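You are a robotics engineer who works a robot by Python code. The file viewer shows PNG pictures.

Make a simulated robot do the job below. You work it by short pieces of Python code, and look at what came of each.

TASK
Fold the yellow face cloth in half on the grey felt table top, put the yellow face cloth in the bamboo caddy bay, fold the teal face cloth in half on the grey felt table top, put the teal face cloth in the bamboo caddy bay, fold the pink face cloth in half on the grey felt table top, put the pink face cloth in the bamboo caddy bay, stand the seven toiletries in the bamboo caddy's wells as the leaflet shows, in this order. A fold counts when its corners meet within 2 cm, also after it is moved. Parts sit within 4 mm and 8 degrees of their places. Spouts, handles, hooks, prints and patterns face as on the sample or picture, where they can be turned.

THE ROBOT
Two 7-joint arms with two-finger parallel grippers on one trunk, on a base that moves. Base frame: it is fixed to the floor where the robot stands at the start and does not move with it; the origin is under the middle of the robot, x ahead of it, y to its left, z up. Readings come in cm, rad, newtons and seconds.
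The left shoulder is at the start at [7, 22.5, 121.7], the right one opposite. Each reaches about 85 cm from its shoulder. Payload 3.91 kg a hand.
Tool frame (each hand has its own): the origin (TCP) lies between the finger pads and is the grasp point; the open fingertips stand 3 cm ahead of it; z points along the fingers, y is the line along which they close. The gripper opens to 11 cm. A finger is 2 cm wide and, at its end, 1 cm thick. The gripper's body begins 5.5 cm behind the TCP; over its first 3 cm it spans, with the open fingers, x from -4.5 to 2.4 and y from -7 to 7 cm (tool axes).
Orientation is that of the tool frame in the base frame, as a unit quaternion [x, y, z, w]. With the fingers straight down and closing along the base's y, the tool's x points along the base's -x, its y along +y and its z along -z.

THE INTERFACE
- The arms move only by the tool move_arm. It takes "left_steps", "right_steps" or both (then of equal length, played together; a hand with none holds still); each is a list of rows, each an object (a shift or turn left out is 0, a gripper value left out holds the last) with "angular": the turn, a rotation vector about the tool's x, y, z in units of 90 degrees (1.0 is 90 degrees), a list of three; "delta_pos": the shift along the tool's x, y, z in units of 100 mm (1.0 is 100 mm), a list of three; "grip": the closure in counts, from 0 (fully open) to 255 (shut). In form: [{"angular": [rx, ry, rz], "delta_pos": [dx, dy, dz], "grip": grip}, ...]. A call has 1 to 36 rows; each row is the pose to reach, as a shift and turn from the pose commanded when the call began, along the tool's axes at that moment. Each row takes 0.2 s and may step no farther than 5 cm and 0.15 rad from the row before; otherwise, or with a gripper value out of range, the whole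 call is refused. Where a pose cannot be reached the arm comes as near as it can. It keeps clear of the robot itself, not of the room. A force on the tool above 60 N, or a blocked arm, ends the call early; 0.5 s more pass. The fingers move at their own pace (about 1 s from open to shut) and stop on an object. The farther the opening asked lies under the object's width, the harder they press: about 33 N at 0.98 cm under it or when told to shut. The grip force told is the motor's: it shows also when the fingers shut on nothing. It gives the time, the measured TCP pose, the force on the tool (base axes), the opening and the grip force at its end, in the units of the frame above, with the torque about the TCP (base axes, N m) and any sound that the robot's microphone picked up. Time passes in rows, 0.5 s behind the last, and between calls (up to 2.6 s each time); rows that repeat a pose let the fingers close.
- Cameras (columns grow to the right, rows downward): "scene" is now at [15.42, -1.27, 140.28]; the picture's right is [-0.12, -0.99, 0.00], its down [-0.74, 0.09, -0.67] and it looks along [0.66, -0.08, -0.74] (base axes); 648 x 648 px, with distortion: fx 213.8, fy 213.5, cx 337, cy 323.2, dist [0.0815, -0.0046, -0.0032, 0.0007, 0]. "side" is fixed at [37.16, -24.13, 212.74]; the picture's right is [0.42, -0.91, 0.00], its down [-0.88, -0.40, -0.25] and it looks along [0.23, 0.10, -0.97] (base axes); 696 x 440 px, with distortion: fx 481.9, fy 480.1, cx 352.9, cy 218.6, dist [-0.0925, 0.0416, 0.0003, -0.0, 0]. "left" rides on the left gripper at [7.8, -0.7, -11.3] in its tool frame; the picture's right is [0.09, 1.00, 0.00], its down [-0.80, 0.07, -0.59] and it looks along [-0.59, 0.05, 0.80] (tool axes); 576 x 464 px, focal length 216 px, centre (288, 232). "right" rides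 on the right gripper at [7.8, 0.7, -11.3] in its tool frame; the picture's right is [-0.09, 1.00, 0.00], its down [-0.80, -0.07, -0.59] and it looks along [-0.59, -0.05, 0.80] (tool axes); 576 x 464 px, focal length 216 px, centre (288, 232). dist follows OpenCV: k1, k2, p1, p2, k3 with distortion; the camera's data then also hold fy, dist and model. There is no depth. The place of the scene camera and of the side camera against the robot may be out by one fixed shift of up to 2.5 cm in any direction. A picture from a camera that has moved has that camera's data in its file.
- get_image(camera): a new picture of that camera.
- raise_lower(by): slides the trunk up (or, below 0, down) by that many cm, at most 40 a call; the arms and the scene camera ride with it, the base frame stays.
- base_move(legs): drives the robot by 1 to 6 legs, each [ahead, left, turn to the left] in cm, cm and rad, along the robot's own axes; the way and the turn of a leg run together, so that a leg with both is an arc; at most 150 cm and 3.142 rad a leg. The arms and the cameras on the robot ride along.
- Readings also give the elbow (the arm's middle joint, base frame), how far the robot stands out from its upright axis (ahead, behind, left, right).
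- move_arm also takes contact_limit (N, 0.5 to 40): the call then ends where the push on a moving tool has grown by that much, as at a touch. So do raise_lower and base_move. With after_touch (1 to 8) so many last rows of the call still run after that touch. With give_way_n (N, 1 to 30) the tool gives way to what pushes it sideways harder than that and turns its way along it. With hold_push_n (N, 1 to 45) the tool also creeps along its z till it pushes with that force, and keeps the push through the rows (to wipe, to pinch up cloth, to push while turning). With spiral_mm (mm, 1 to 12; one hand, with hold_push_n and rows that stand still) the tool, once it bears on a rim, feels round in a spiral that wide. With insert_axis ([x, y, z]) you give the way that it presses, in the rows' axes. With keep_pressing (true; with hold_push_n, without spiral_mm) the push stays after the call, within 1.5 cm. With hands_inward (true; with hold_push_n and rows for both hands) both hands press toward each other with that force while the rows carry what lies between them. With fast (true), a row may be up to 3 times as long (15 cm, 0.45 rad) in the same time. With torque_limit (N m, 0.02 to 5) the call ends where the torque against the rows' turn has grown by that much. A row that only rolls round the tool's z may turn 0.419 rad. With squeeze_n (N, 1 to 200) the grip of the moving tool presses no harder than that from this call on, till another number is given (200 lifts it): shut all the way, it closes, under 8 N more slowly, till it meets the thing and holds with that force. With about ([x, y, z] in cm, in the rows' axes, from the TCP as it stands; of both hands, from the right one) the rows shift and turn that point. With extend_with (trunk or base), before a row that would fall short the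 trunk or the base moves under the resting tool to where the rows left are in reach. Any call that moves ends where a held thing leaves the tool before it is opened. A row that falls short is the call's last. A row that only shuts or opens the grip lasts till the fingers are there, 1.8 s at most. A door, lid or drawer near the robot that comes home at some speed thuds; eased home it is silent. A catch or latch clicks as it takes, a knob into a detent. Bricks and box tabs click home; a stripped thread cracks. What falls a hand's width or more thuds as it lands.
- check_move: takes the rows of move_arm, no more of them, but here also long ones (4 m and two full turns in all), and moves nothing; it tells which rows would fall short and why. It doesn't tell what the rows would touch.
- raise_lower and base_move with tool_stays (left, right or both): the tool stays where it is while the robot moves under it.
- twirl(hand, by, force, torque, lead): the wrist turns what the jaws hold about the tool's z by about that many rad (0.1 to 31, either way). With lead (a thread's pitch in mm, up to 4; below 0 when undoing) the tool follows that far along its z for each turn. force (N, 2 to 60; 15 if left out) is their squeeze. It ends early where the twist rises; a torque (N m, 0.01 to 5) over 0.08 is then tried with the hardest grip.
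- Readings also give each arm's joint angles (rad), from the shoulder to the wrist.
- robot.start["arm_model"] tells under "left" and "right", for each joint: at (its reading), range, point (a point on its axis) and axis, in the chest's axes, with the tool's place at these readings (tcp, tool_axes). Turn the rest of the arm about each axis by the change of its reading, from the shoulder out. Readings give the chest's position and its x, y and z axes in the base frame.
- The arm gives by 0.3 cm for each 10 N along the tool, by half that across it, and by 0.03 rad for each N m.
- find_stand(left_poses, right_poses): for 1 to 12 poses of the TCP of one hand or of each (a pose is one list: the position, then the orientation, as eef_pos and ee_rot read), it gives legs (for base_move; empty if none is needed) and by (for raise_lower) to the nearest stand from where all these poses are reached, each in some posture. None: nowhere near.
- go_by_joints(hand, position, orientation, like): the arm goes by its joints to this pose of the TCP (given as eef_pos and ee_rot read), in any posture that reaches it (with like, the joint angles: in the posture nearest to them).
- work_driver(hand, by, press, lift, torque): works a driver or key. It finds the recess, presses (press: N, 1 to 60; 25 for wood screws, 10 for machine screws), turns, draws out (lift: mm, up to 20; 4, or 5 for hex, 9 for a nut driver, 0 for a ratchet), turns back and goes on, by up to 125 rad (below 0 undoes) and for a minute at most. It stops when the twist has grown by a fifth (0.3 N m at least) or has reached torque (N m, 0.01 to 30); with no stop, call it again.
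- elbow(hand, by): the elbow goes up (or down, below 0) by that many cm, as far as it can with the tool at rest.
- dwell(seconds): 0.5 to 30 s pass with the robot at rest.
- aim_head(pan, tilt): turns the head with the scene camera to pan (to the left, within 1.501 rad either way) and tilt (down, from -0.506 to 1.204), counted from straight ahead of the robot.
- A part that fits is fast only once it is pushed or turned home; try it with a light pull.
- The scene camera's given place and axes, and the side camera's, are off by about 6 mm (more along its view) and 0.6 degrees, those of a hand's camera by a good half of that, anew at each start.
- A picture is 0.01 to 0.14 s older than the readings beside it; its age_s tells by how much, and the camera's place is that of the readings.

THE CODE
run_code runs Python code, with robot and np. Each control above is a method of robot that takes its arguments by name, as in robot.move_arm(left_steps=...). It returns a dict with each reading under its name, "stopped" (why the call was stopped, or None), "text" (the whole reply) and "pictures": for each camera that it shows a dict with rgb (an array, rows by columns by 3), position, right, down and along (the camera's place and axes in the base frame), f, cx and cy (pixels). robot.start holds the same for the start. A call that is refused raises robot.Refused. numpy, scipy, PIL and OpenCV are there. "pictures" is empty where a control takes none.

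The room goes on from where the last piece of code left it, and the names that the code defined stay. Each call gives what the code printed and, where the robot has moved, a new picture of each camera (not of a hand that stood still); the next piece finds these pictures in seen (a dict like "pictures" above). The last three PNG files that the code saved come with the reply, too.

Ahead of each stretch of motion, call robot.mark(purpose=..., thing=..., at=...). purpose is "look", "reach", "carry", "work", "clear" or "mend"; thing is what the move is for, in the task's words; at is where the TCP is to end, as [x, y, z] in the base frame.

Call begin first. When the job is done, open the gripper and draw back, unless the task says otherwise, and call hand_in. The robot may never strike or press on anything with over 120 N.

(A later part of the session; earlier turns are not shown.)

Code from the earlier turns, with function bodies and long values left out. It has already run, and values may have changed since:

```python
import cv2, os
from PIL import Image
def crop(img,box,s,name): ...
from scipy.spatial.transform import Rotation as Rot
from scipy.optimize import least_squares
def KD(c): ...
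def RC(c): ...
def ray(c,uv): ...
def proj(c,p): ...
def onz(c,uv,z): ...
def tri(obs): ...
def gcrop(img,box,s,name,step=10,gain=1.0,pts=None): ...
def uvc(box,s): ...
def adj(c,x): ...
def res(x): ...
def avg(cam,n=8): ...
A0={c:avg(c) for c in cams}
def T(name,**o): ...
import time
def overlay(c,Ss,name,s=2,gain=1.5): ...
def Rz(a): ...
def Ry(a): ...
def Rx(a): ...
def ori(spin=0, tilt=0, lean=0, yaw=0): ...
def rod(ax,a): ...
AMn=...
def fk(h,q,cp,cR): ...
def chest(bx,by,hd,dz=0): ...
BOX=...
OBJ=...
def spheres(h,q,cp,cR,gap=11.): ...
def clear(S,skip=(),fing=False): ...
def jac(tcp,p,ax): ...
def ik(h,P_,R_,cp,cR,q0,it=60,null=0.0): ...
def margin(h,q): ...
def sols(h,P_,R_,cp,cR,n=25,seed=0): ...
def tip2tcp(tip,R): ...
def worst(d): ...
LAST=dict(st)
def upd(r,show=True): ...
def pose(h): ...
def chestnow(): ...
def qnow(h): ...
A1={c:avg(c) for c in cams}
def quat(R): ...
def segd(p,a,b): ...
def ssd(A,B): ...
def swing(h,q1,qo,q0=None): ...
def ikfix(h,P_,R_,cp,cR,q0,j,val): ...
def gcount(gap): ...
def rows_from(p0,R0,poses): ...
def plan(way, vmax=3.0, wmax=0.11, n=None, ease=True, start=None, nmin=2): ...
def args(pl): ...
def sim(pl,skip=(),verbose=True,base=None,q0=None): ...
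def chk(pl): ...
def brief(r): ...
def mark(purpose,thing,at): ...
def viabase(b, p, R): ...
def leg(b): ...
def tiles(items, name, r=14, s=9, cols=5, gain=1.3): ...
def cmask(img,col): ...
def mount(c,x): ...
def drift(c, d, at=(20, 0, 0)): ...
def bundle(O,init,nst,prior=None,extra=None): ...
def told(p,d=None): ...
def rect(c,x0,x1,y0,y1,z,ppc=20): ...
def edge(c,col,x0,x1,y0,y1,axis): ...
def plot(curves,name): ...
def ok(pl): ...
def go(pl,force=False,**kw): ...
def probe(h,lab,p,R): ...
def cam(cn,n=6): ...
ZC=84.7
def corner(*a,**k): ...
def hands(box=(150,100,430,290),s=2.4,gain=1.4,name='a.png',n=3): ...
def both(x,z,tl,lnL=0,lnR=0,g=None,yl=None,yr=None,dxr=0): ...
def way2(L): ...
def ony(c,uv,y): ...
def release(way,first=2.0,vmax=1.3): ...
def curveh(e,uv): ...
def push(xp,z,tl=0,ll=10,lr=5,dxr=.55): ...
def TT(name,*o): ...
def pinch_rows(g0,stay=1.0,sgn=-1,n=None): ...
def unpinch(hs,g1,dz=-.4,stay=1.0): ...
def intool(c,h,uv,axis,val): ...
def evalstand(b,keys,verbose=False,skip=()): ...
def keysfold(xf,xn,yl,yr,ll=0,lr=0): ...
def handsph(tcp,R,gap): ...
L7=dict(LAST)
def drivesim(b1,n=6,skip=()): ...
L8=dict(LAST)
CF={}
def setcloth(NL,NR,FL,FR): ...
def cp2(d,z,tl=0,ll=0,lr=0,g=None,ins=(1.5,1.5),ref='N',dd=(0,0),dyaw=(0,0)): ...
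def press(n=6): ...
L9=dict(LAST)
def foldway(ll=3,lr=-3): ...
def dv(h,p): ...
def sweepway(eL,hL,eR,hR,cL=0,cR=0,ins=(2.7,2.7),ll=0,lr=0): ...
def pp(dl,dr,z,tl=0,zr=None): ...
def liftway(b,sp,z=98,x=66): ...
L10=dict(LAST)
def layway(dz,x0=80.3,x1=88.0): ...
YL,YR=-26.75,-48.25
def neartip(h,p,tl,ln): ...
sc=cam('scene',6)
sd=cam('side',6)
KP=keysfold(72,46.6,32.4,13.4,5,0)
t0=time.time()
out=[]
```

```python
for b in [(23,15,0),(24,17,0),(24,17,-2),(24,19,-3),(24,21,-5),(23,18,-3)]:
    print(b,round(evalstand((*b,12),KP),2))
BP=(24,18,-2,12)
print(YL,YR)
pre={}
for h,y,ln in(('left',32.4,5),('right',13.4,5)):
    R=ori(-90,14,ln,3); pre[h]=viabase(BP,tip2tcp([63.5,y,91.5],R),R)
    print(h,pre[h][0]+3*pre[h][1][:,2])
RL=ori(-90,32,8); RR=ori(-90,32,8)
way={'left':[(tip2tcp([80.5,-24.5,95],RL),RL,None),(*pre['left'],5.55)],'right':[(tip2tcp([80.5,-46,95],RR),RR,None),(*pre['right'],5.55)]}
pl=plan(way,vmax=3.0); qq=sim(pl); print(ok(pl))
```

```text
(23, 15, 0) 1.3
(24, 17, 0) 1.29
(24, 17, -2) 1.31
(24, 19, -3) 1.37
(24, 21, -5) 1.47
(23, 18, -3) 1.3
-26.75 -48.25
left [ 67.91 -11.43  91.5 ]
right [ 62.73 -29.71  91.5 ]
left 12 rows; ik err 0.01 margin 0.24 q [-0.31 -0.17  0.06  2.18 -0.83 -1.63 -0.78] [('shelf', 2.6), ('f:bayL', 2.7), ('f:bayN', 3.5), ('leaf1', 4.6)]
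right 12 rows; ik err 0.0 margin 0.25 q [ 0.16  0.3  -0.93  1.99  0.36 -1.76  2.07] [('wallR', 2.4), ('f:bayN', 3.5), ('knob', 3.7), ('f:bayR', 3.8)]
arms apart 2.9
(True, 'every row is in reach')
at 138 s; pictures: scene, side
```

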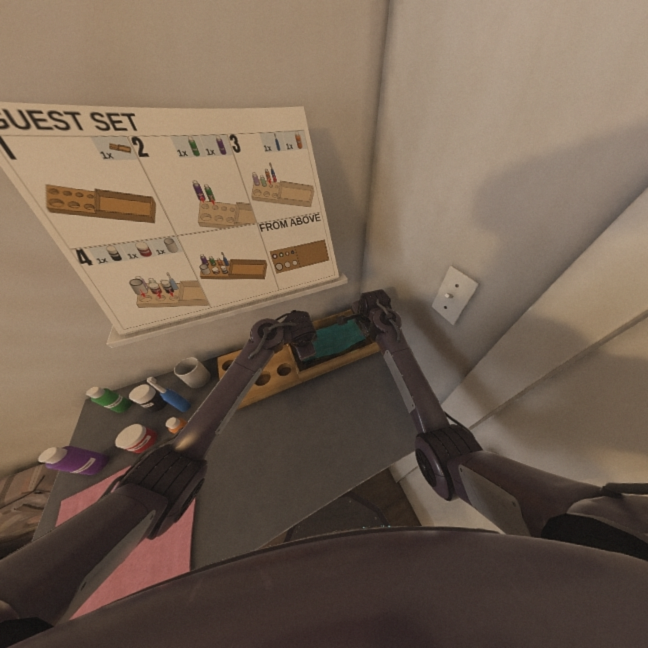

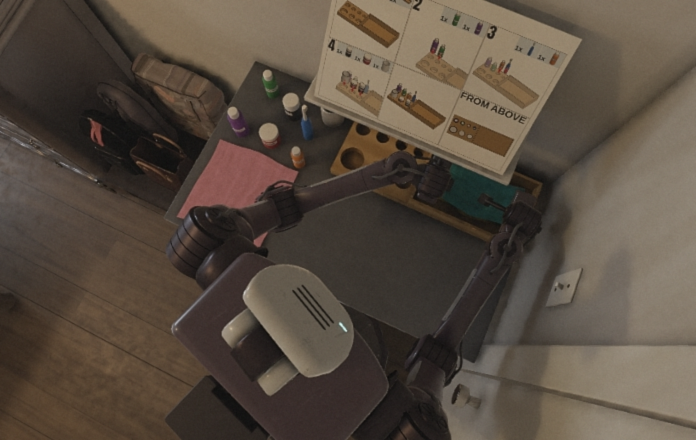

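```python
for L in (L7,L8,L9,L10):
    print(L['robot x, y, heading'],L['left_eef_pos'],L['left_joint angles'],L['right_eef_pos'],L['right_joint angles'])
for h in('left','right'): print(AMn[h]['rng'].T)
for BP in [(24,18,-2,12),(24,15,0,12),(23,14,2,12),(24,13,0,12)]:
  for tl in (14,20):
    pre={}
    for h,y,ln in(('left',32.6,6),('right',12.6,6)):
        R=ori(-90,tl,ln,4); pre[h]=viabase(BP,tip2tcp([64.5,y,91.5],R),R)
    way={'left':[(tip2tcp([80.5,-24.5,95],RL),RL,None),(*pre['left'],5.55)],'right':[(tip2tcp([80.5,-46,95],RR),RR,None),(*pre['right'],5.55)]}
    print(BP,tl); pl=plan(way,vmax=3.0); qq=sim(pl)
```

```text
[26.15, -14.26, -0.31] [69.6, -17.08, 93.27] [-0.098, 0.082, -0.325, 1.986, -0.291, -1.674, -0.908] [64.4, -38.07, 93.3] [-0.042, 0.133, -0.435, 1.953, 0.145, -1.658, 1.845]
[23.11, -5.27, -0.075] [66.1, 2.41, 93.26] [-0.098, 0.084, -0.325, 1.984, -0.291, -1.672, -0.906] [65.95, -19.26, 93.3] [-0.044, 0.131, -0.429, 1.951, 0.143, -1.66, 1.84]
[23.11, -5.28, -0.075] [69.1, 2.84, 87.33] [0.051, -0.049, -0.199, 1.639, -0.298, -1.703, -1.042] [68.24, -19.18, 87.2] [0.089, -0.014, -0.335, 1.604, 0.131, -1.695, 1.74]
[23.11, -5.28, -0.075] [62.86, -7.51, 99.97] [0.473, 0.515, -1.208, 2.152, -0.255, -1.592, 0.339] [68.06, -28.55, 99.96] [-0.281, 0.072, -0.065, 2.222, -0.084, -1.286, 1.381]
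[[-1.15 -0.4  -2.57  0.03 -1.47 -2.01 -3.  ]
 [ 2.97  2.57  2.57  2.51  1.47  2.01  3.  ]]
[[-1.15 -0.4  -2.57  0.03 -1.47 -2.01 -3.  ]
 [ 2.97  2.57  2.57  2.51  1.47  2.01  3.  ]]
(24, 18, -2, 12) 14
left 12 rows; ik err 0.01 margin 0.21 q [-0.28 -0.19  0.09  2.15 -0.82 -1.63 -0.8 ] [('shelf', 2.6), ('f:bayL', 2.7), ('f:bayN', 3.5), ('leaf1', 4.6)]
right 12 rows; ik err 0.0 margin 0.25 q [ 0.16  0.3  -0.9   1.98  0.35 -1.75  2.03] [('wallR', 2.8), ('f:bayN', 3.5), ('knob', 3.7), ('f:bayR', 3.7)]
arms apart 3.9
(24, 18, -2, 12) 20
left 12 rows; ik err 0.0 margin 0.34 q [-0.3  -0.01  0.04  2.18 -1.03 -1.48 -0.44] [('shelf', 2.6), ('f:bayL', 2.7), ('f:bayN', 3.5), ('leaf1', 4.6)]
right 12 rows; ik err 0.0 margin 0.34 q [ 0.2   0.4  -1.02  2.02  0.41 -1.66  2.1 ] [('wallR', 0.8), ('f:bayN', 3.5), ('f:bayR', 3.7), ('knob', 3.8)]
arms apart 3.9
(24, 15, 0, 12) 14
left 12 rows; ik err 0.01 margin 0.16 q [-0.26 -0.24  0.16  2.15 -0.78 -1.64 -0.96] [('shelf', 2.6), ('f:bayL', 2.7), ('f:bayN', 3.5), ('leaf1', 4.6)]
right 12 rows; ik err 0.0 margin 0.23 q [ 0.21  0.28 -0.96  1.94  0.37 -1.77  2.09] [('wallR', 2.4), ('f:bayN', 3.5), ('knob', 3.6), ('f:bayR', 3.7)]
arms apart 3.9
(24, 15, 0, 12) 20
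left 12 rows; ik err 0.01 margin 0.3 q [-0.29 -0.11  0.14  2.17 -1.02 -1.49 -0.62] [('shelf', 2.6), ('f:bayL', 2.7), ('f:bayN', 3.5), ('leaf1', 4.6)]
right 12 rows; ik err 0.0 margin 0.31 q [ 0.27  0.37 -1.09  1.99  0.43 -1.69  2.16] [('wallR', 0.7), ('f:bayN', 3.5), ('knob', 3.7), ('f:bayR', 3.8)]
arms apart 3.9
(23, 14, 2, 12) 14
left 12 rows; ik err 0.01 margin 0.16 q [-0.2  -0.24  0.16  2.09 -0.78 -1.65 -0.99] [('shelf', 2.6), ('f:bayL', 2.7), ('f:bayN', 3.5), ('leaf1', 4.6)]
right 12 rows; ik err 0.0 margin 0.23 q [ 0.22  0.27 -0.94  1.92  0.38 -1.78  2.1 ] [('wallR', 2.6), ('f:bayN', 3.5), ('knob', 3.6), ('f:bayR', 3.7)]
arms apart 3.9
(23, 14, 2, 12) 20
left 12 rows; ik err 0.01 margin 0.27 q [-0.24 -0.13  0.14  2.12 -1.02 -1.5  -0.68] [('shelf', 2.6), ('f:bayL', 2.7), ('f:bayN', 3.5), ('leaf1', 4.6)]
right 12 rows; ik err 0.0 margin 0.31 q [ 0.27  0.36 -1.07  1.96  0.44 -1.7   2.16] [('wallR', 0.9), ('f:bayN', 3.5), ('knob', 3.7), ('f:bayR', 3.7)]
arms apart 3.9
(24, 13, 0, 12) 14
left 12 rows; ik err 0.01 margin 0.12 q [-0.25 -0.28  0.23  2.15 -0.75 -1.64 -1.07] [('shelf', 2.6), ('f:bayL', 2.7), ('f:bayN', 3.5), ('leaf1', 4.6)]
right 12 rows; ik err 0.0 margin 0.22 q [ 0.25  0.24 -1.01  1.9   0.38 -1.78  2.12] [('wallR', 2.5), ('f:bayN', 3.5), ('knob', 3.6), ('f:bayR', 3.8)]
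arms apart 3.9
(24, 13, 0, 12) 20
left 12 rows; ik err 0.01 margin 0.22 q [-0.29 -0.19  0.24  2.18 -1.02 -1.49 -0.76] [('shelf', 2.6), ('f:bayL', 2.7), ('f:bayN', 3.5), ('leaf1', 4.6)]
right 12 rows; ik err 0.0 margin 0.3 q [ 0.31  0.32 -1.14  1.94  0.44 -1.71  2.19] [('wallR', 1.2), ('f:bayN', 3.5), ('knob', 3.7), ('f:bayR', 3.8)]
arms apart 3.9
at 138 s; pictures: none, as the robot has not moved
```

```python
def chain(h,q,keys,cp_,cR_,skip=(),step=3.,gap=5.):
    p0,R0=fk(h,q,cp_,cR_)[:2]; Q=[]; cl={}; em=0
    for p,R in keys:
        rv=Rot.from_matrix(R@R0.T).as_rotvec(); n=max(1,int(np.ceil(max(np.linalg.norm(p-p0)/step,np.linalg.norm(rv)/.12))))
        for t in np.arange(1,n+1)/n:
            q,e=ik(h,p0+(p-p0)*t,Rot.from_rotvec(rv*t).as_matrix()@R0,cp_,cR_,q,null=.3); em=max(em,e); Q.append(q)
            S=spheres(h,q,cp_,cR_,gap)
            for k,v in clear(S[S[:,4]<3],skip).items(): cl[k]=min(cl.get(k,99),v)
        p0,R0=p,R
    return q,np.array(Q),cl,em
def K(tip,tl,ln,yw=0,sp=-90): R=ori(sp,tl,ln,yw); return (tip2tcp(tip,R),R)
cpn,cRn=chestnow(); t0=time.time()
for BP in [(24,18,-2,12),(24,22,-2,12),(24,22,-6,12),(24,25,-4,12),(24,26,0,12),(21,22,0,12),(21,24,-5,12),(21,18,4,12),(18,20,0,12)]:
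    s=str(BP)
    for h,y,ym in(('left',32.6,-24.5),('right',12.6,-46)):
        q,Q1,c1_,e1_=chain(h,qnow(h),[K([80.5,ym,95],32,8),viabase(BP,*K([64.5,y,91.5],14,6,4))],cpn,cRn)
        ks=[K([69,y,84.4],0,6,5),K([62,y,91.5],12,4),K([53.5,y,86.2],15,3),K([53.5,y,86],0,0),K([48,y,87.5],5,0),K([57,y,84.4],0,0)]
        q,Q2,c2_,e2_=chain(h,q,ks,*chest(*BP))
        Q=np.r_[Q1,Q2]; s+=f'\n   {h} J2min {Q[:,1].min():.2f} J4max {Q[:,3].max():.2f} J6min {Q[:,5].min():.2f} J5 {Q[:,4].min():.2f} {Q[:,4].max():.2f} e {max(e1_,e2_):.2f} {worst(c1_)} {worst(c2_)}'
    print(s)
print(time.time()-t0)
```

```text
(24, 18, -2, 12)
   left J2min -0.21 J4max 2.36 J6min -1.69 J5 -1.02 -0.23 e 0.01 ('shelf', 3.4) ('purple', 8.1)
   right J2min -0.01 J4max 2.20 J6min -1.77 J5 -0.01 0.34 e 0.00 ('knob', 4.2) ('orange', 9.5)
(24, 22, -2, 12)
   left J2min -0.17 J4max 2.31 J6min -1.70 J5 -0.99 -0.36 e 0.01 ('shelf', 3.4) ('purple', 8.1)
   right J2min -0.01 J4max 2.27 J6min -1.74 J5 -0.01 0.34 e 0.00 ('wallR', 3.9) ('orange', 9.5)
(24, 22, -6, 12)
   left J2min -0.17 J4max 2.34 J6min -1.68 J5 -0.99 -0.30 e 0.01 ('shelf', 3.4) ('purple', 8.1)
   right J2min -0.01 J4max 2.23 J6min -1.75 J5 -0.01 0.33 e 0.00 ('shelf', 4.6) ('orange', 9.5)
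(24, 25, -4, 12)
   left J2min -0.17 J4max 2.28 J6min -1.72 J5 -0.96 -0.43 e 0.01 ('shelf', 3.4) ('purple', 8.1)
   right J2min -0.01 J4max 2.29 J6min -1.73 J5 -0.01 0.34 e 0.00 ('wallR', 4.5) ('orange', 9.5)
(24, 26, 0, 12)
   left J2min -0.17 J4max 2.23 J6min -1.74 J5 -0.95 -0.47 e 0.01 ('shelf', 3.4) ('purple', 8.1)
   right J2min -0.01 J4max 2.33 J6min -1.73 J5 -0.01 0.37 e 0.00 ('wallR', 4.2) ('orange', 9.5)
(21, 22, 0, 12)
   left J2min -0.17 J4max 2.24 J6min -1.74 J5 -1.01 -0.45 e 0.01 ('shelf', 3.4) ('purple', 8.1)
   right J2min -0.01 J4max 2.23 J6min -1.74 J5 -0.01 0.36 e 0.00 ('shelf', 4.6) ('orange', 9.5)
(21, 24, -5, 12)
   left J2min -0.16 J4max 2.26 J6min -1.73 J5 -0.99 -0.43 e 0.01 ('shelf', 3.4) ('purple', 8.1)
   right J2min -0.01 J4max 2.21 J6min -1.73 J5 -0.01 0.33 e 0.00 ('shelf', 4.6) ('orange', 9.5)
(21, 18, 4, 12)
   left J2min -0.19 J4max 2.25 J6min -1.73 J5 -1.02 -0.39 e 0.01 ('shelf', 3.4) ('purple', 8.1)
   right J2min -0.01 J4max 2.20 J6min -1.77 J5 -0.01 0.36 e 0.00 ('wallR', 4.2) ('orange', 9.5)
(18, 20, 0, 12)
   left J2min -0.18 J4max 2.20 J6min -1.75 J5 -1.02 -0.37 e 0.01 ('shelf', 3.4) ('purple', 8.1)
   right J2min -0.04 J4max 2.14 J6min -1.75 J5 -0.01 0.37 e 0.00 ('shelf', 4.6) ('orange', 9.5)
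1.1990594863891602
at 138 s; pictures: none, as the robot has not moved
```

```python
BP=(24,21,-3,12); out=[]
for tl1 in (24,32):
  for ln1 in (0,8,16):
    for yw1 in (0,-10,10):
      for mid2 in (None,(28,0),(28,12),(14,0),(14,14)):
        ks=[K([80.5,-24.5,95],tl1,ln1,yw1)]
        pe=viabase(BP,*K([64.5,32.6,91.5],14,6,4))
        if mid2: ks.append(K([73.5,-18,94],mid2[0],mid2[1],-6))
        q,Q,c1_,e=chain('left',qnow('left'),ks+[pe],cpn,cRn)
        out.append((round(Q[:,1].min(),2),tl1,ln1,yw1,mid2,q.round(2),worst(c1_)))
out.sort(key=lambda x:-x[0])
for o in out[:12]: print(o)
```

```text
(np.float64(-0.05), 24, 0, 10, (14, 0), array([-0.28, -0.05, -0.09,  2.14, -0.56, -1.61, -0.82]), ('shelf', 2.0))
(np.float64(-0.05), 32, 0, 10, (14, 0), array([-0.28, -0.05, -0.09,  2.14, -0.56, -1.61, -0.82]), ('shelf', 3.3))
(np.float64(-0.06), 24, 0, 0, (14, 0), array([-0.28, -0.06, -0.09,  2.14, -0.57, -1.61, -0.81]), ('shelf', 2.0))
(np.float64(-0.06), 24, 0, -10, (14, 0), array([-0.28, -0.06, -0.08,  2.14, -0.58, -1.61, -0.8 ]), ('shelf', 1.9))
(np.float64(-0.06), 24, 8, 0, (14, 0), array([-0.28, -0.06, -0.08,  2.14, -0.6 , -1.61, -0.8 ]), ('shelf', 2.0))
(np.float64(-0.06), 24, 8, 10, (14, 0), array([-0.28, -0.06, -0.08,  2.14, -0.58, -1.61, -0.8 ]), ('shelf', 2.2))
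(np.float64(-0.06), 32, 0, 0, (14, 0), array([-0.28, -0.06, -0.08,  2.14, -0.58, -1.61, -0.8 ]), ('shelf', 3.2))
(np.float64(-0.06), 32, 8, 10, (14, 0), array([-0.28, -0.06, -0.08,  2.14, -0.59, -1.61, -0.8 ]), ('shelf', 3.1))
(np.float64(-0.07), 24, 16, 10, (14, 0), array([-0.28, -0.07, -0.08,  2.14, -0.61, -1.61, -0.79]), ('shelf', 2.4))
(np.float64(-0.07), 32, 16, 10, (14, 0), array([-0.28, -0.07, -0.08,  2.14, -0.61, -1.61, -0.79]), ('shelf', 3.3))
(np.float64(-0.08), 32, 0, -10, (14, 0), array([-0.28, -0.07, -0.07,  2.14, -0.63, -1.62, -0.78]), ('shelf', 3.1))
(np.float64(-0.08), 32, 8, 0, (14, 0), array([-0.28, -0.07, -0.08,  2.14, -0.61, -1.61, -0.78]), ('shelf', 3.4))
at 138 s; pictures: none, as the robot has not moved
```

```python
W3=lambda k,g=None:(k[0],k[1],g)
way={'left':[W3(K([80.5,-24.5,94.8],30,2,3)),W3(K([73.5,-18,94],14,0,-4)),W3(viabase(BP,*K([64.5,32.6,91.5],14,6,4)),5.55)],
     'right':[W3(K([80.5,-46,94.8],29,7)),W3(K([72,-38.5,94],20,7,-5)),W3(viabase(BP,*K([64.5,12.6,91.5],14,6,4)),5.55)]}
pl=plan(way,vmax=3.0); qq=sim(pl); print(ok(pl))
x,y,hd=LAST['robot x, y, heading']; b0=np.array([x,y,np.degrees(hd),12]); w_={}
for t in np.linspace(0,1,15):
    c1,c2=chest(*(b0*(1-t)+np.array(BP)*t))
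    for h in qq:
        for k,v in clear(spheres(h,qq[h],c1,c2,5.55),(),fing=True).items(): w_[h[0]+k]=min(w_.get(h[0]+k,99),v)
print(sorted((round(v,1),k) for k,v in w_.items())[:6]); print(leg(BP))
```

```text
left 11 rows; ik err 0.01 margin 0.21 q [-0.3  -0.04 -0.11  2.16 -0.49 -1.61 -0.86] [('shelf', 2.5), ('f:bayL', 2.8), ('f:bayN', 3.5), ('leaf1', 4.5)]
right 11 rows; ik err 0.0 margin 0.28 q [ 0.08  0.31 -0.78  2.02  0.23 -1.73  2.02] [('f:bayN', 3.5), ('f:bayR', 3.8), ('wallR', 4.3), ('knob', 4.3)]
arms apart 2.8
(True, 'every row is in reach')
[(np.float64(3.6), 'lorange'), (np.float64(4.2), 'rwallR'), (np.float64(5.0), 'rknob'), (np.float64(5.9), 'rorange'), (np.float64(6.7), 'ltable'), (np.float64(6.7), 'rtable')]
[-8.388602902878112, 34.674211061135594, 0.2586401224401701]
at 138 s; pictures: scene, side
```

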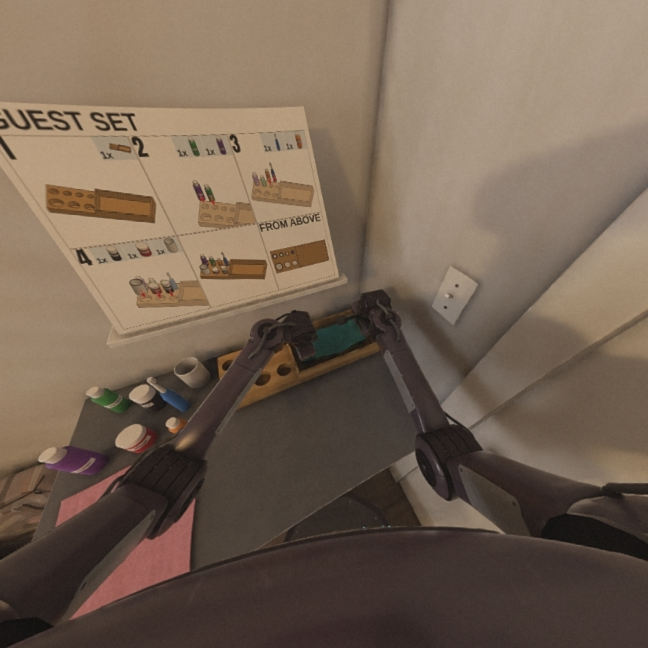

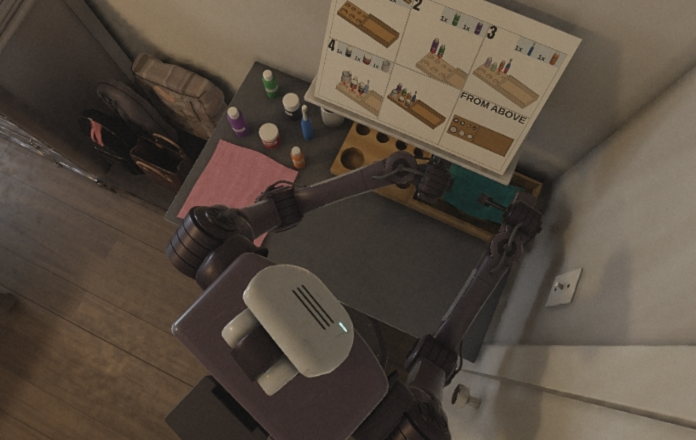

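```python
way['right'][1]=W3(K([72,-39.8,94],20,7,-5)); way['right'][0]=W3(K([80.5,-46.5,94.8],29,7))
pl=plan(way,vmax=3.0); qq=sim(pl)
mark('clear','teal face cloth',way['left'][-1][0])
r=go(pl)
A11={c:cam(c,8) for c in('scene','side','left','right')}; L11=dict(LAST)
drivesim(BP,12)
gcrop(A11['scene']['rgb'],(270,280,410,390),7,'a.png',10,1.7)
gcrop(A11['side']['rgb'],(400,130,560,250),6,'b.png',10,1.9)
```

```text
left 11 rows; ik err 0.01 margin 0.2 q [-0.3  -0.03 -0.12  2.16 -0.48 -1.61 -0.87] [('shelf', 2.5), ('f:bayL', 2.8), ('f:bayN', 3.5), ('leaf1', 4.5)]
right 11 rows; ik err 0.0 margin 0.28 q [ 0.07  0.3  -0.77  2.02  0.22 -1.73  2.03] [('f:bayN', 3.5), ('f:bayR', 3.7), ('wallR', 4.3), ('knob', 4.4)]
arms apart 3.8
t 141.3 stopped: None
  left tcp [ 67.39 -13.21  94.37] tip [ 68.06 -13.63  91.48] F [-0.3  1.3 -0.1] gap 5.56 gf 0.0 q [-0.29 -0.02 -0.13  2.16 -0.45 -1.6  -0.87] elb [32.9, 6.4, 104.3]
  right tcp [ 62.32 -32.5   94.34] tip [ 62.99 -32.94  91.45] F [ 0.9  1.5 -0.7] gap 5.62 gf 0.0 q [ 0.09  0.32 -0.81  2.01  0.29 -1.72  1.99] elb [27.4, -46.8, 104.9]
  > left joints allow a turn about the tool's z of: [1.222, -4.887]
  > right joints allow a turn about the tool's z of: [1.571, -1.92]
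[('r:wallR', 3.7), ('l:orange', 3.7), ('r:knob', 4.7), ('r:orange', 5.7), ('r:table', 6.4), ('l:table', 6.4)]
at 141 s; pictures: scene, right, left, side, a.png, b.png
```

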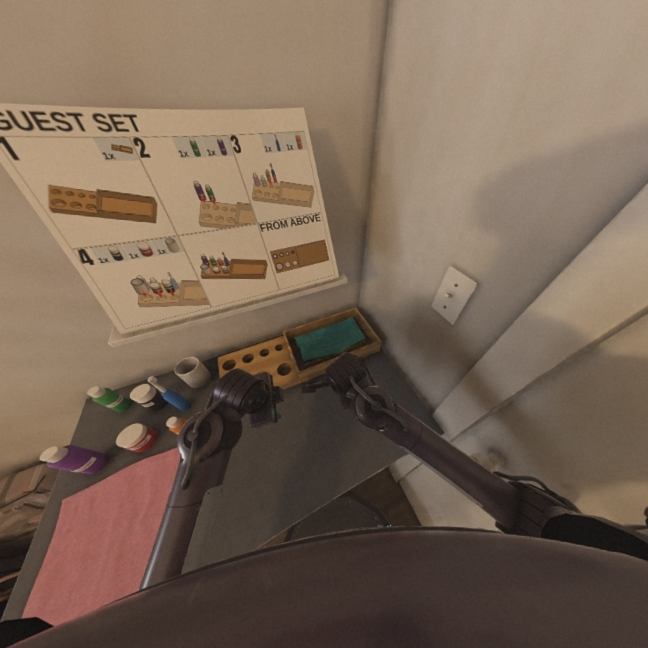

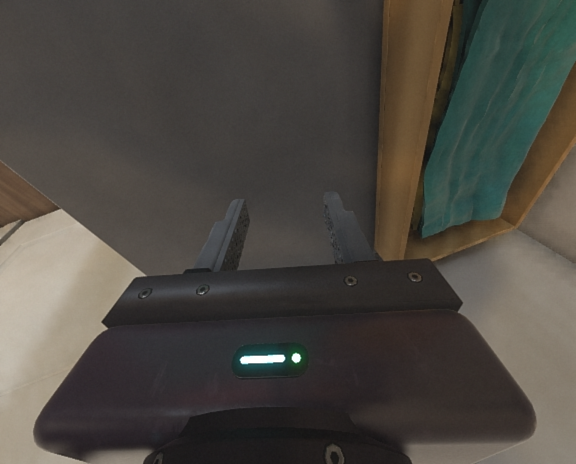

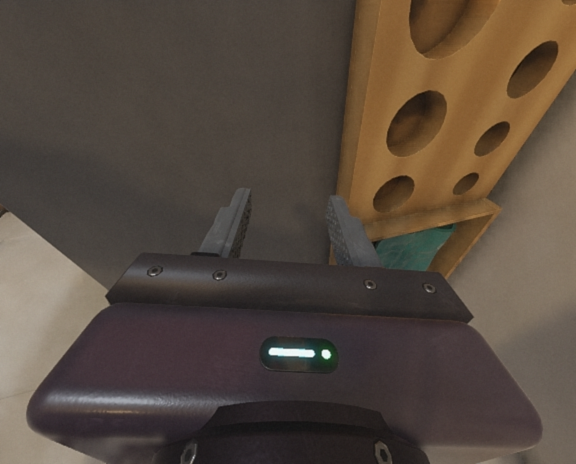

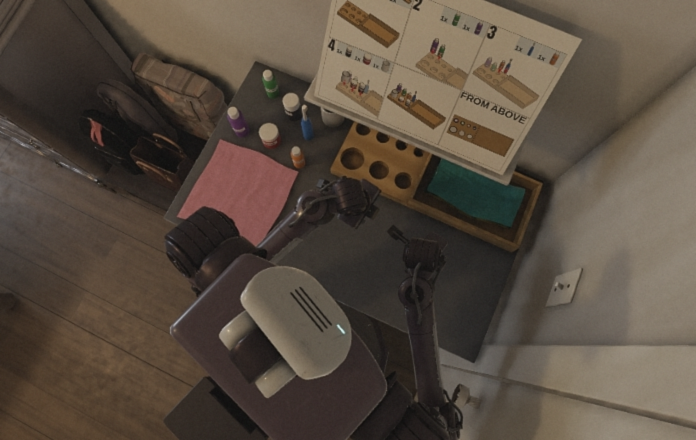

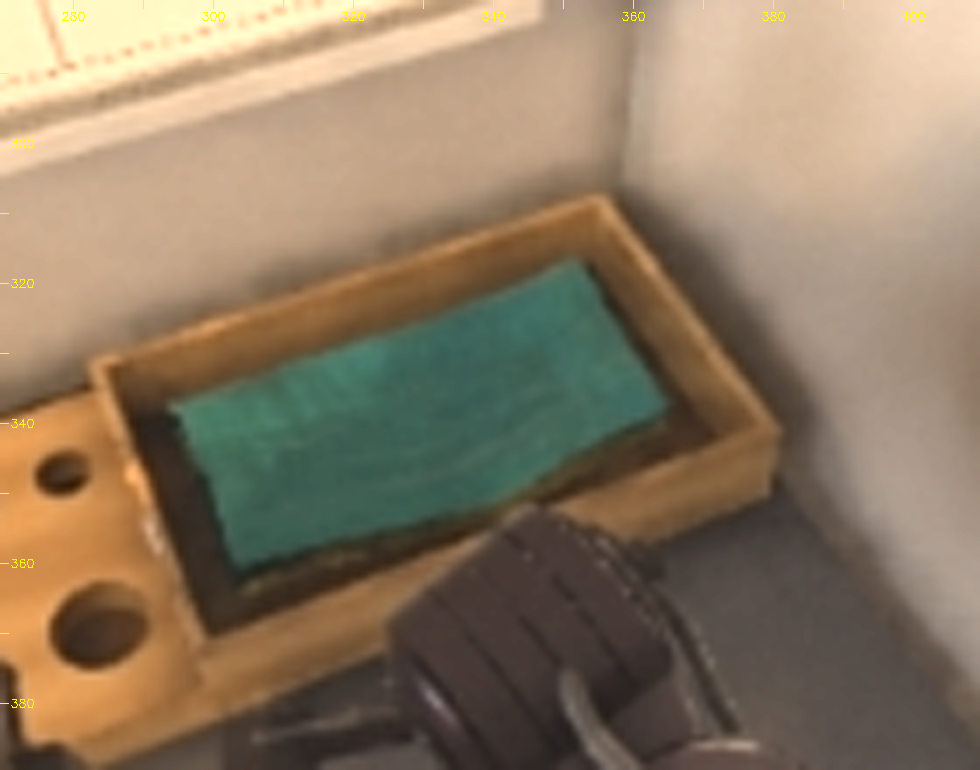

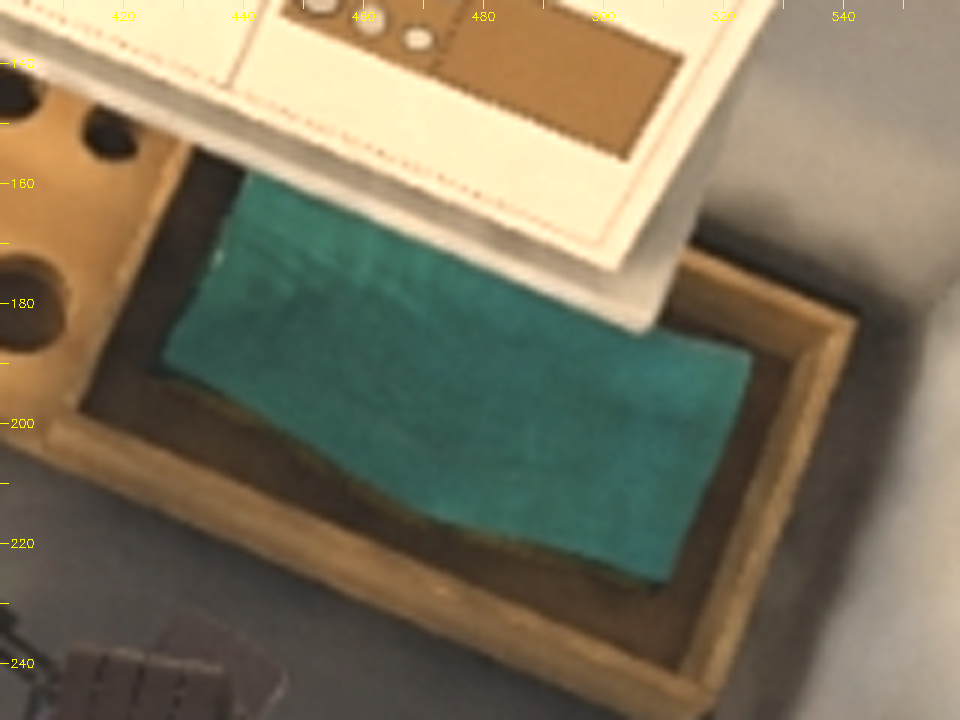

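```python
cR11=cam('right',14)
gcrop(cR11['rgb'],(390,130,530,260),7,'a.png',10,2.4)
gcrop(cR11['rgb'],(410,0,560,150),6,'b.png',10,2.4)
```

```text
at 141 s; pictures: a.png, b.png
```

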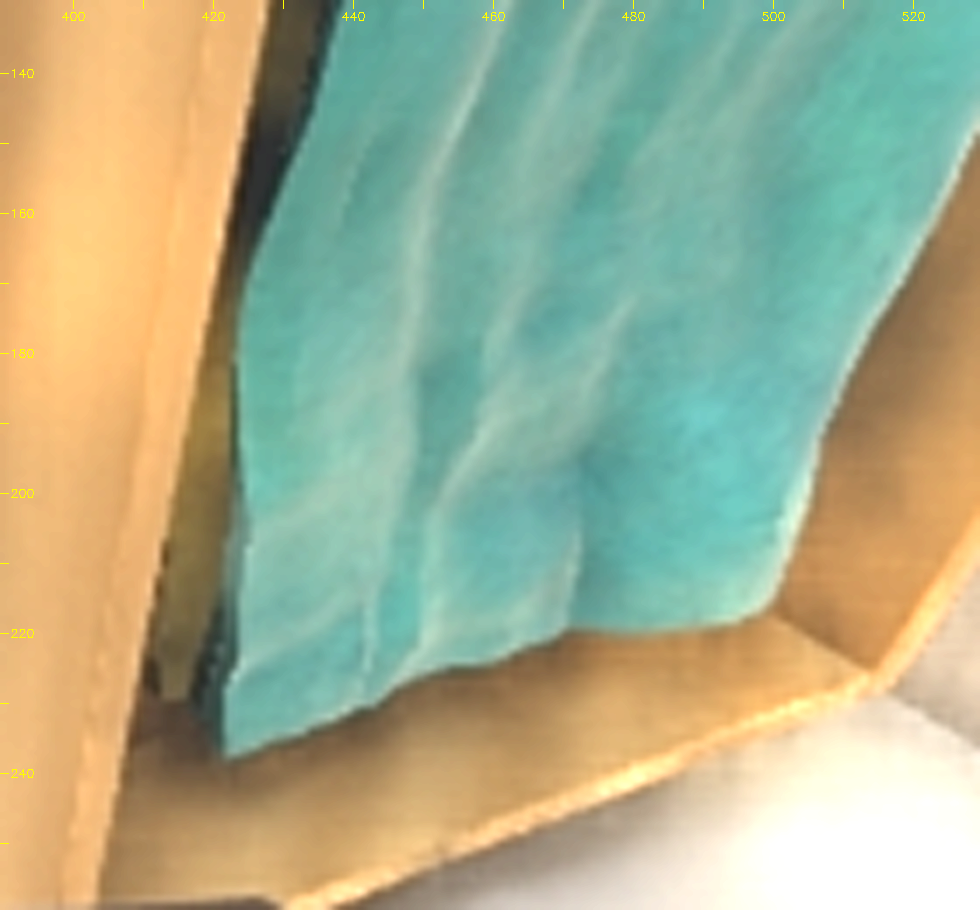

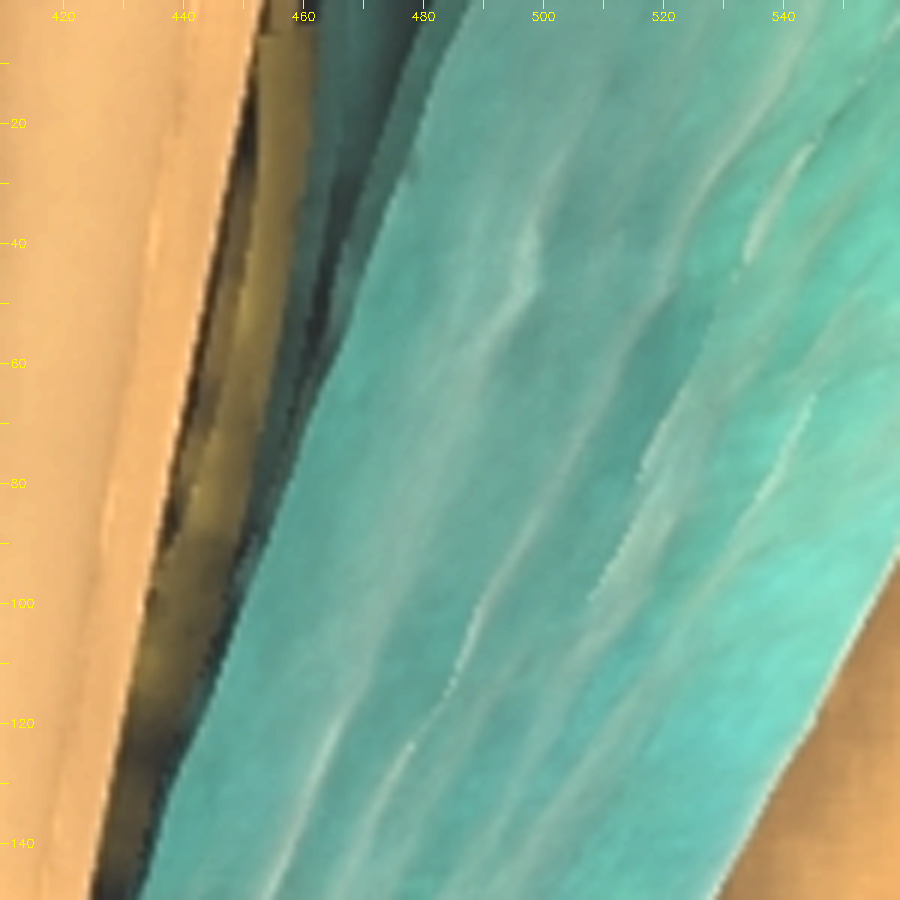

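```python
mark('reach','pink face cloth',K([64.5,32.6,91.5],14,6,4)[0])
r=upd(robot.base_move(legs=[leg(BP)]),False); brief(r); print(LAST['robot x, y, heading'])
A12={c:cam(c,8) for c in('scene','side','left','right')}; L12=dict(LAST)
for cn,nm in(('left','a.png'),('right','b.png')):
    gcrop(A12[cn]['rgb'],(0,0,576,300),2,nm,20,1.4,pts=proj(A12[cn],[[71.6,33.9,84.7],[71.8,8.86,84.7],[46.1,33.77,84.7],[46.5,8.7,84.7]]+[[o[0]-.3,o[1],o[4]+.3] for o in OBJ.values()]))
```

```text
t 144.2 stopped: None
  left tcp [63.82 31.69 94.38] tip [64.57 31.43 91.49] F [-0.9  0.2 -1.8] gap 5.56 gf 0.0 q [-0.29 -0.02 -0.13  2.16 -0.45 -1.6  -0.87] elb [25.7, 42.5, 104.3]
  right tcp [63.47 11.75 94.34] tip [64.23 11.49 91.45] F [0.  1.1 0. ] gap 5.62 gf 0.0 q [ 0.09  0.32 -0.81  2.01  0.29 -1.72  1.98] elb [32.8, -10.4, 104.8]
[24.02, 20.6, -0.065]
at 144 s; pictures: scene, right, left, side, a.png, b.png
```

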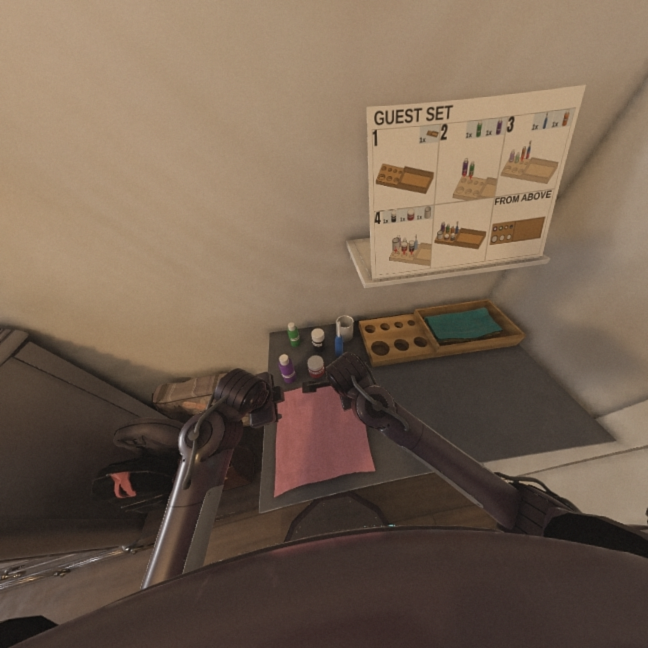

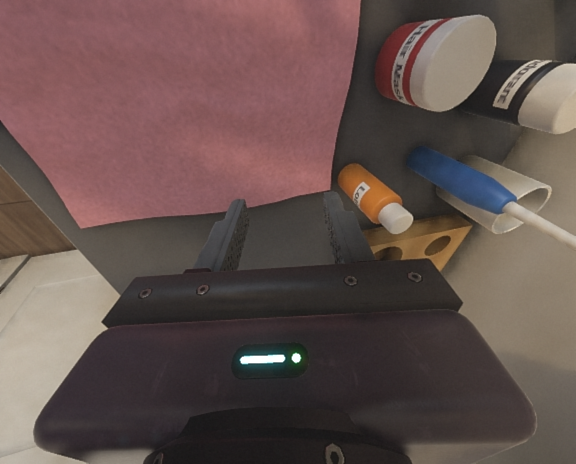

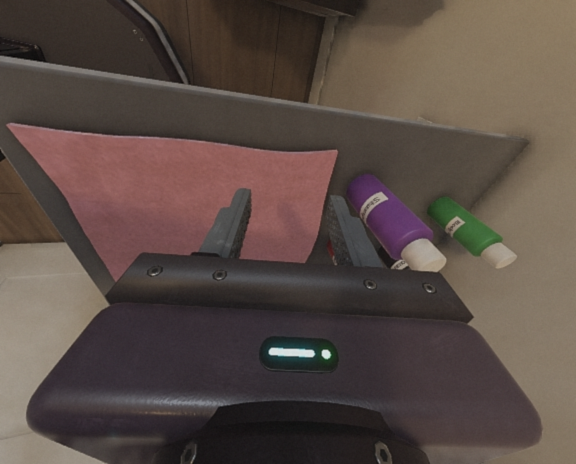

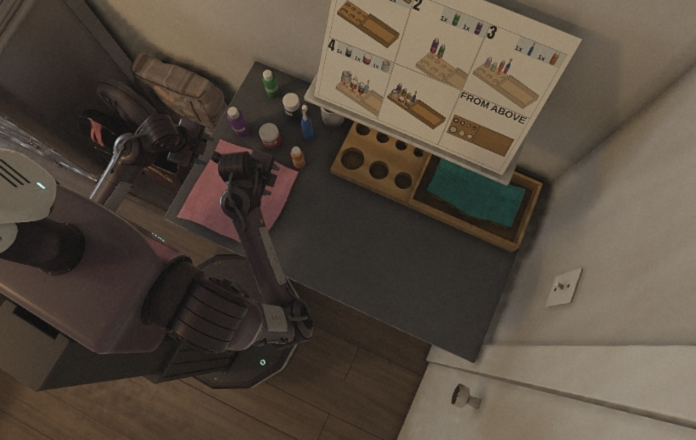

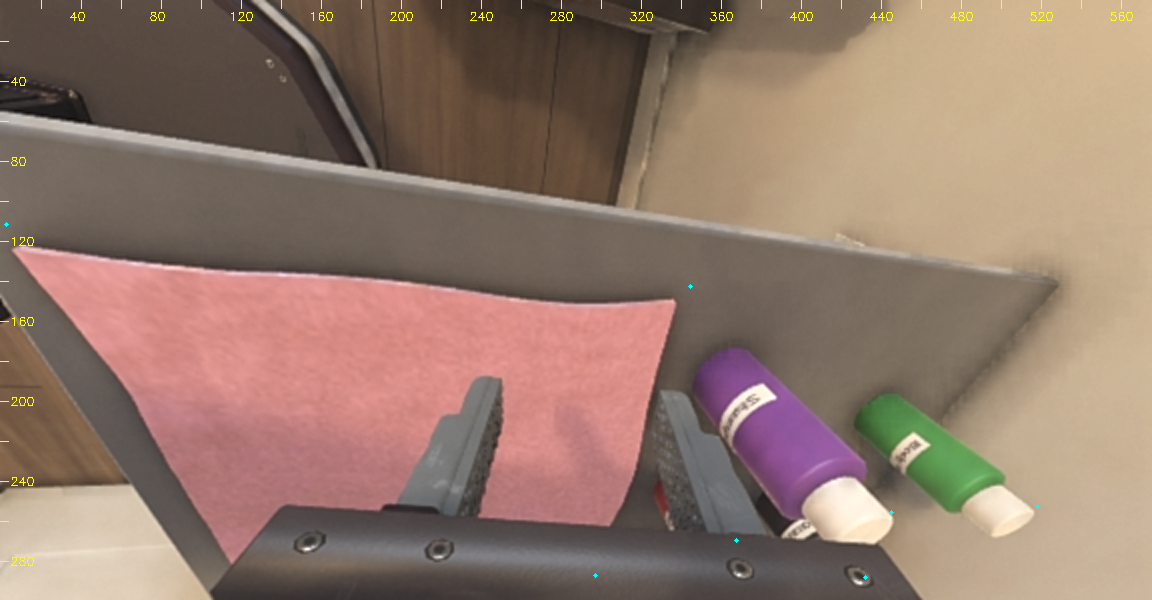

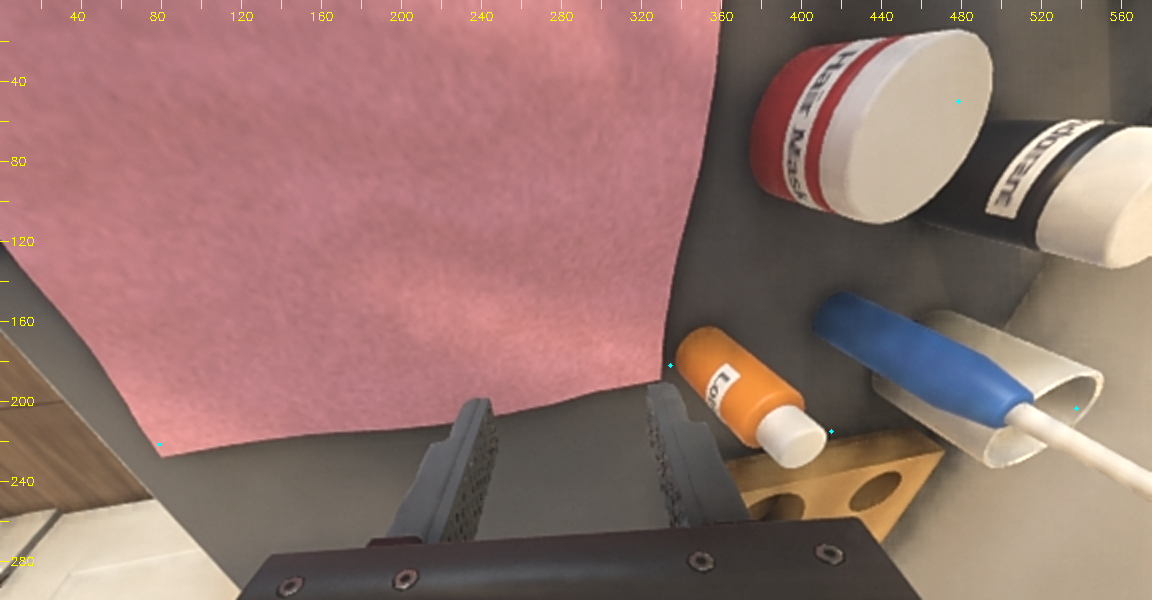

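```python
cl,cr=A12['left'],A12['right']
P4={}
for k,c,uv in(('NL',cl,(6,123)),('FL',cl,(337,149)),('NR',cr,(80,228)),('FR',cr,(330,190))):
    u=corner(c['rgb'],uv,'p'); u=uv if u is None else u
    P4[k]=onz(c,u,ZC); print(k,np.round(u,1),P4[k],onz(c,uv,ZC))
gcrop(cl['rgb'],(330,160,530,290),5.5,'a.png',10,1.5)
gcrop(cr['rgb'],(320,130,576,260),4.5,'b.png',10,1.5)
```

```text
NL [  3.6 123.1] [45.76 33.04 84.7 ] [45.89 33.06 84.7 ]
FL [338.2 149.7] [71.14 33.17 84.7 ] [70.99 33.24 84.7 ]
NR [ 80.  228.3] [46.17  8.   84.7 ] [46.19  8.03 84.7 ]
FR [329.8 189.6] [71.32  7.99 84.7 ] [71.34  7.94 84.7 ]
at 144 s; pictures: a.png, b.png
```

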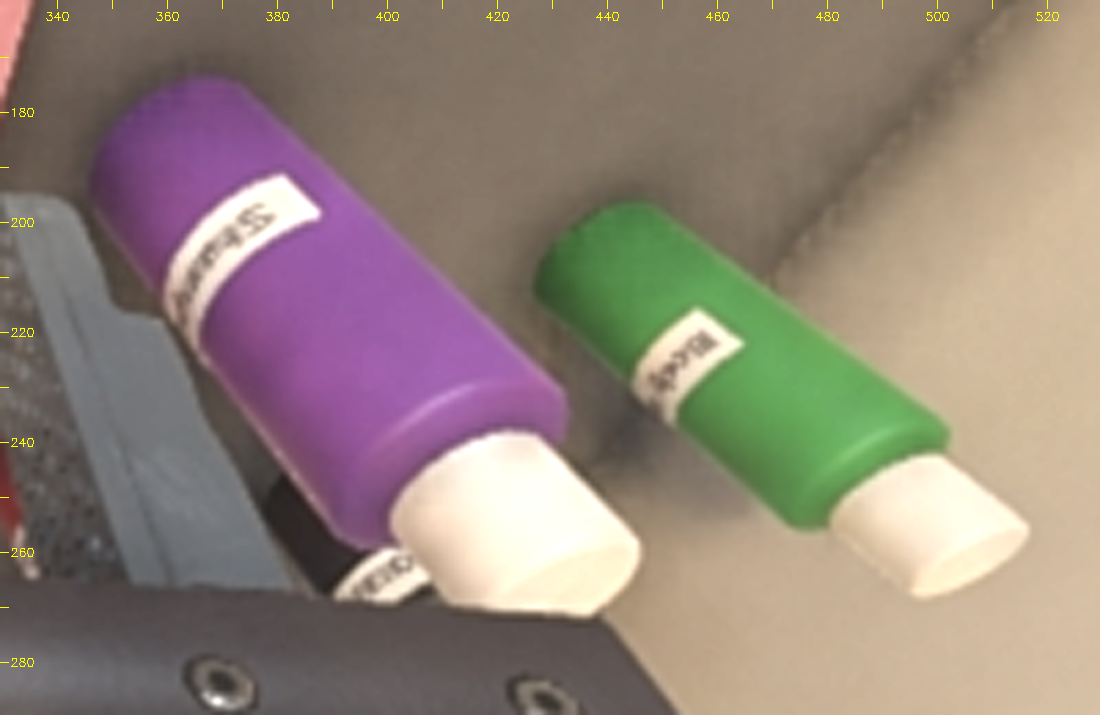

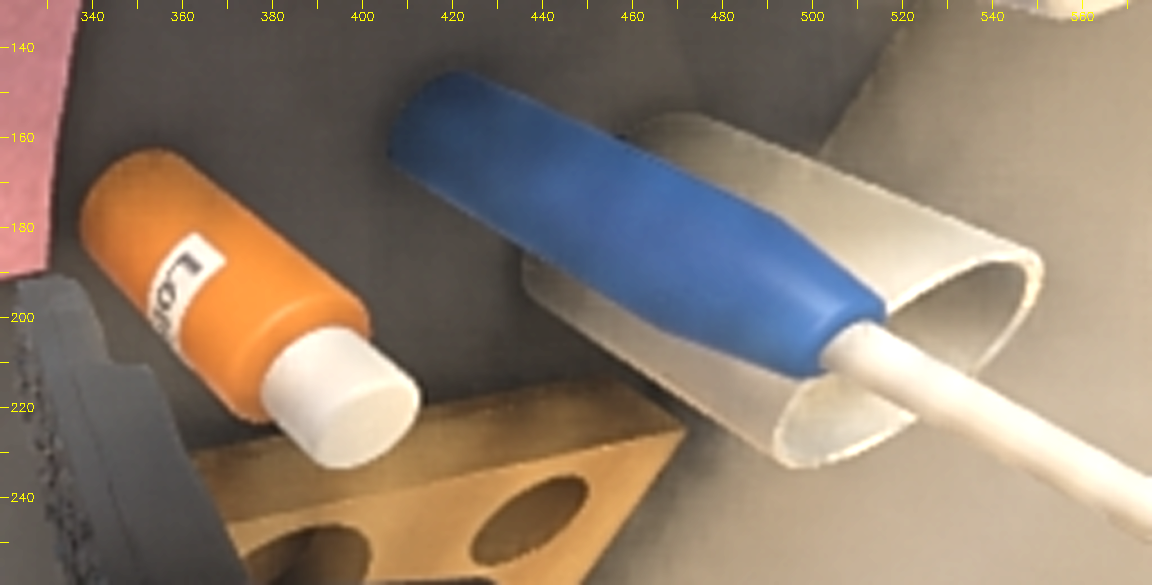

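```python
TH=np.linspace(0,2*np.pi,72,endpoint=False)
def circ(x,y,r,z): return np.c_[x+r*np.cos(TH),y+r*np.sin(TH),np.full(len(TH),z)]
def hull(c,x,y,prof):
    uv=proj(c,np.vstack([circ(x,y,r,z) for r,z in prof])).astype(np.float32); return cv2.convexHull(uv)
def hd_(hl,pts): return np.array([cv2.pointPolygonTest(hl,(float(p[0]),float(p[1])),True) for p in pts])
def px(pts,o,s): return np.array(pts,float)/s-.5+o
def fitbottle(c,body,cap,x0,zt=84.3):
    def f(v):
        x,y,r,zs,rc,ztop=v
        return np.r_[hd_(hull(c,x,y,[(r-.2,zt),(r,zt+.2),(r,zs)]),body),hd_(hull(c,x,y,[(rc,zs+.4),(rc,ztop)]),cap),.02*(v-x0)]
    s=least_squares(f,x0,diff_step=1e-3); return s.x,np.abs(s.fun).max()
print(fitbottle(cl,px([(90,180),(110,125),(150,90),(205,76),(250,95),(400,237),(560,390),(105,225),(200,355),(320,515),(568,415),(365,547)],(330,160),5.5),px([(392,515),(420,465),(470,440),(530,435),(590,490),(638,545),(625,590),(430,590)],(330,160),5.5),np.array([76.6,28.9,1.8,93.5,1.2,96])))
print(fitbottle(cr,px([(80,220),(98,178),(150,150),(190,160),(280,232),(362,300),(92,258),(170,345),(235,415),(369,322),(255,421)],(320,130),4.5),px([(262,395),(290,345),(340,327),(400,368),(420,400),(395,447),(340,467),(300,448)],(320,130),4.5),np.array([74.4,9.2,1.5,91,1.,93.3])))
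```

```text
(array([75.9 , 28.73,  2.  , 94.1 ,  1.29, 96.72]), np.float64(0.876594769834507))
(array([73.76,  9.25,  1.6 , 91.37,  1.08, 93.53]), np.float64(0.6622763733281453))
at 144 s; pictures: none, as the robot has not moved
```

```python
for k in OBJ: OBJ[k][0]-=1.3; OBJ[k][1]-=.8; OBJ[k][4]+=.4
OBJ['purple']=[75.9,28.73,2.0,83.8,94.2]; OBJ['pcap']=[75.9,28.73,1.3,94,96.8]; OBJ['orange']=[73.76,9.25,1.6,83.8,91.4]; OBJ['ocap']=[73.76,9.25,1.1,91,93.6]
ys,xe=edge(cr,'p',69,72.3,8.5,24,0); print(np.c_[ys,xe][::20].T)
ys,xe=edge(cl,'p',69,72.3,26,32.8,0); print(np.c_[ys,xe][::12].T)
def boxpts(lo,hi,d=.4):
    g=np.array(np.meshgrid(*[np.linspace(a,b,max(2,int((b-a)/d)+1)) for a,b in zip(lo,hi)])).reshape(3,-1).T
    return g[((g==lo)|(g==hi)).any(1)]
BODY=np.r_[boxpts((-2.4,-5.8,-8.5),(2.4,5.8,-5.5)),boxpts((-2.7,-6.2,-13),(2.7,6.2,-8.5)),boxpts((-4.6,-2.5,-12),(0,2.5,-5.5))]
def bodyclear(tcp,R,skip=(),pts=None):
    Pw=(BODY if pts is None else pts)@R.T+tcp; return clear(np.c_[Pw,np.zeros(len(Pw)),np.zeros(len(Pw))],skip)
setcloth(P4['NL'],P4['NR'],P4['FL'],P4['FR']); print(CF)
for ins,ln,yw in(((1.5,1.5),0,0),((1.3,4.),7,8),((1.2,3.8),6,10),((1.2,3.5),8,10)):
    a_=cp2(-3.0,84.3,0,ln,ln,ins=ins,ref='F',dyaw=(yw,yw))
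    print(ins,ln,yw,[(x[0].round(1),worst(bodyclear(x[0],x[1]))) for x in a_])
```

```text
[[24.   23.   22.   21.   20.   19.   18.   17.   16.   15.   14.   13.   12.   11.   10.    9.  ]
 [69.   69.   71.9  71.95 71.95 71.9  71.9  71.65 71.55 71.4  71.3  71.25 71.15 71.15 71.1  71.15]]
[[32.8  32.2  31.6  31.   30.4  29.8  29.2  28.6  28.   27.4  26.8  26.2 ]
 [71.25 71.2  71.2  71.25 71.25 71.3  71.3  71.35 71.4  71.45 71.5  71.55]]
{'yaw': np.float64(0.408080908520987), 'u': array([1.  , 0.01]), 'v': array([-0.01,  1.  ]), 'N': {'left': array([45.76, 33.04]), 'right': array([46.17,  8.  ])}, 'F': {'left': array([71.14, 33.17]), 'right': array([71.32,  7.99])}}
(1.5, 1.5) 0 0 [(array([68.2, 31.7, 87.3]), ('purple', 0.0)), (array([68.3,  9.5, 87.3]), ('ocap', -0.8))]
(1.3, 4.0) 7 8 [(array([68.1, 32.2, 87.3]), ('purple', 1.2)), (array([68.2, 12.3, 87.3]), ('ocap', 1.0))]
(1.2, 3.8) 6 10 [(array([68.1, 32.3, 87.3]), ('purple', 1.3)), (array([68.2, 12.1, 87.3]), ('ocap', 0.9))]
(1.2, 3.5) 8 10 [(array([68.1, 32.4, 87.3]), ('purple', 1.6)), (array([68.2, 11.9, 87.3]), ('ocap', 0.9))]
at 144 s; pictures: none, as the robot has not moved
```

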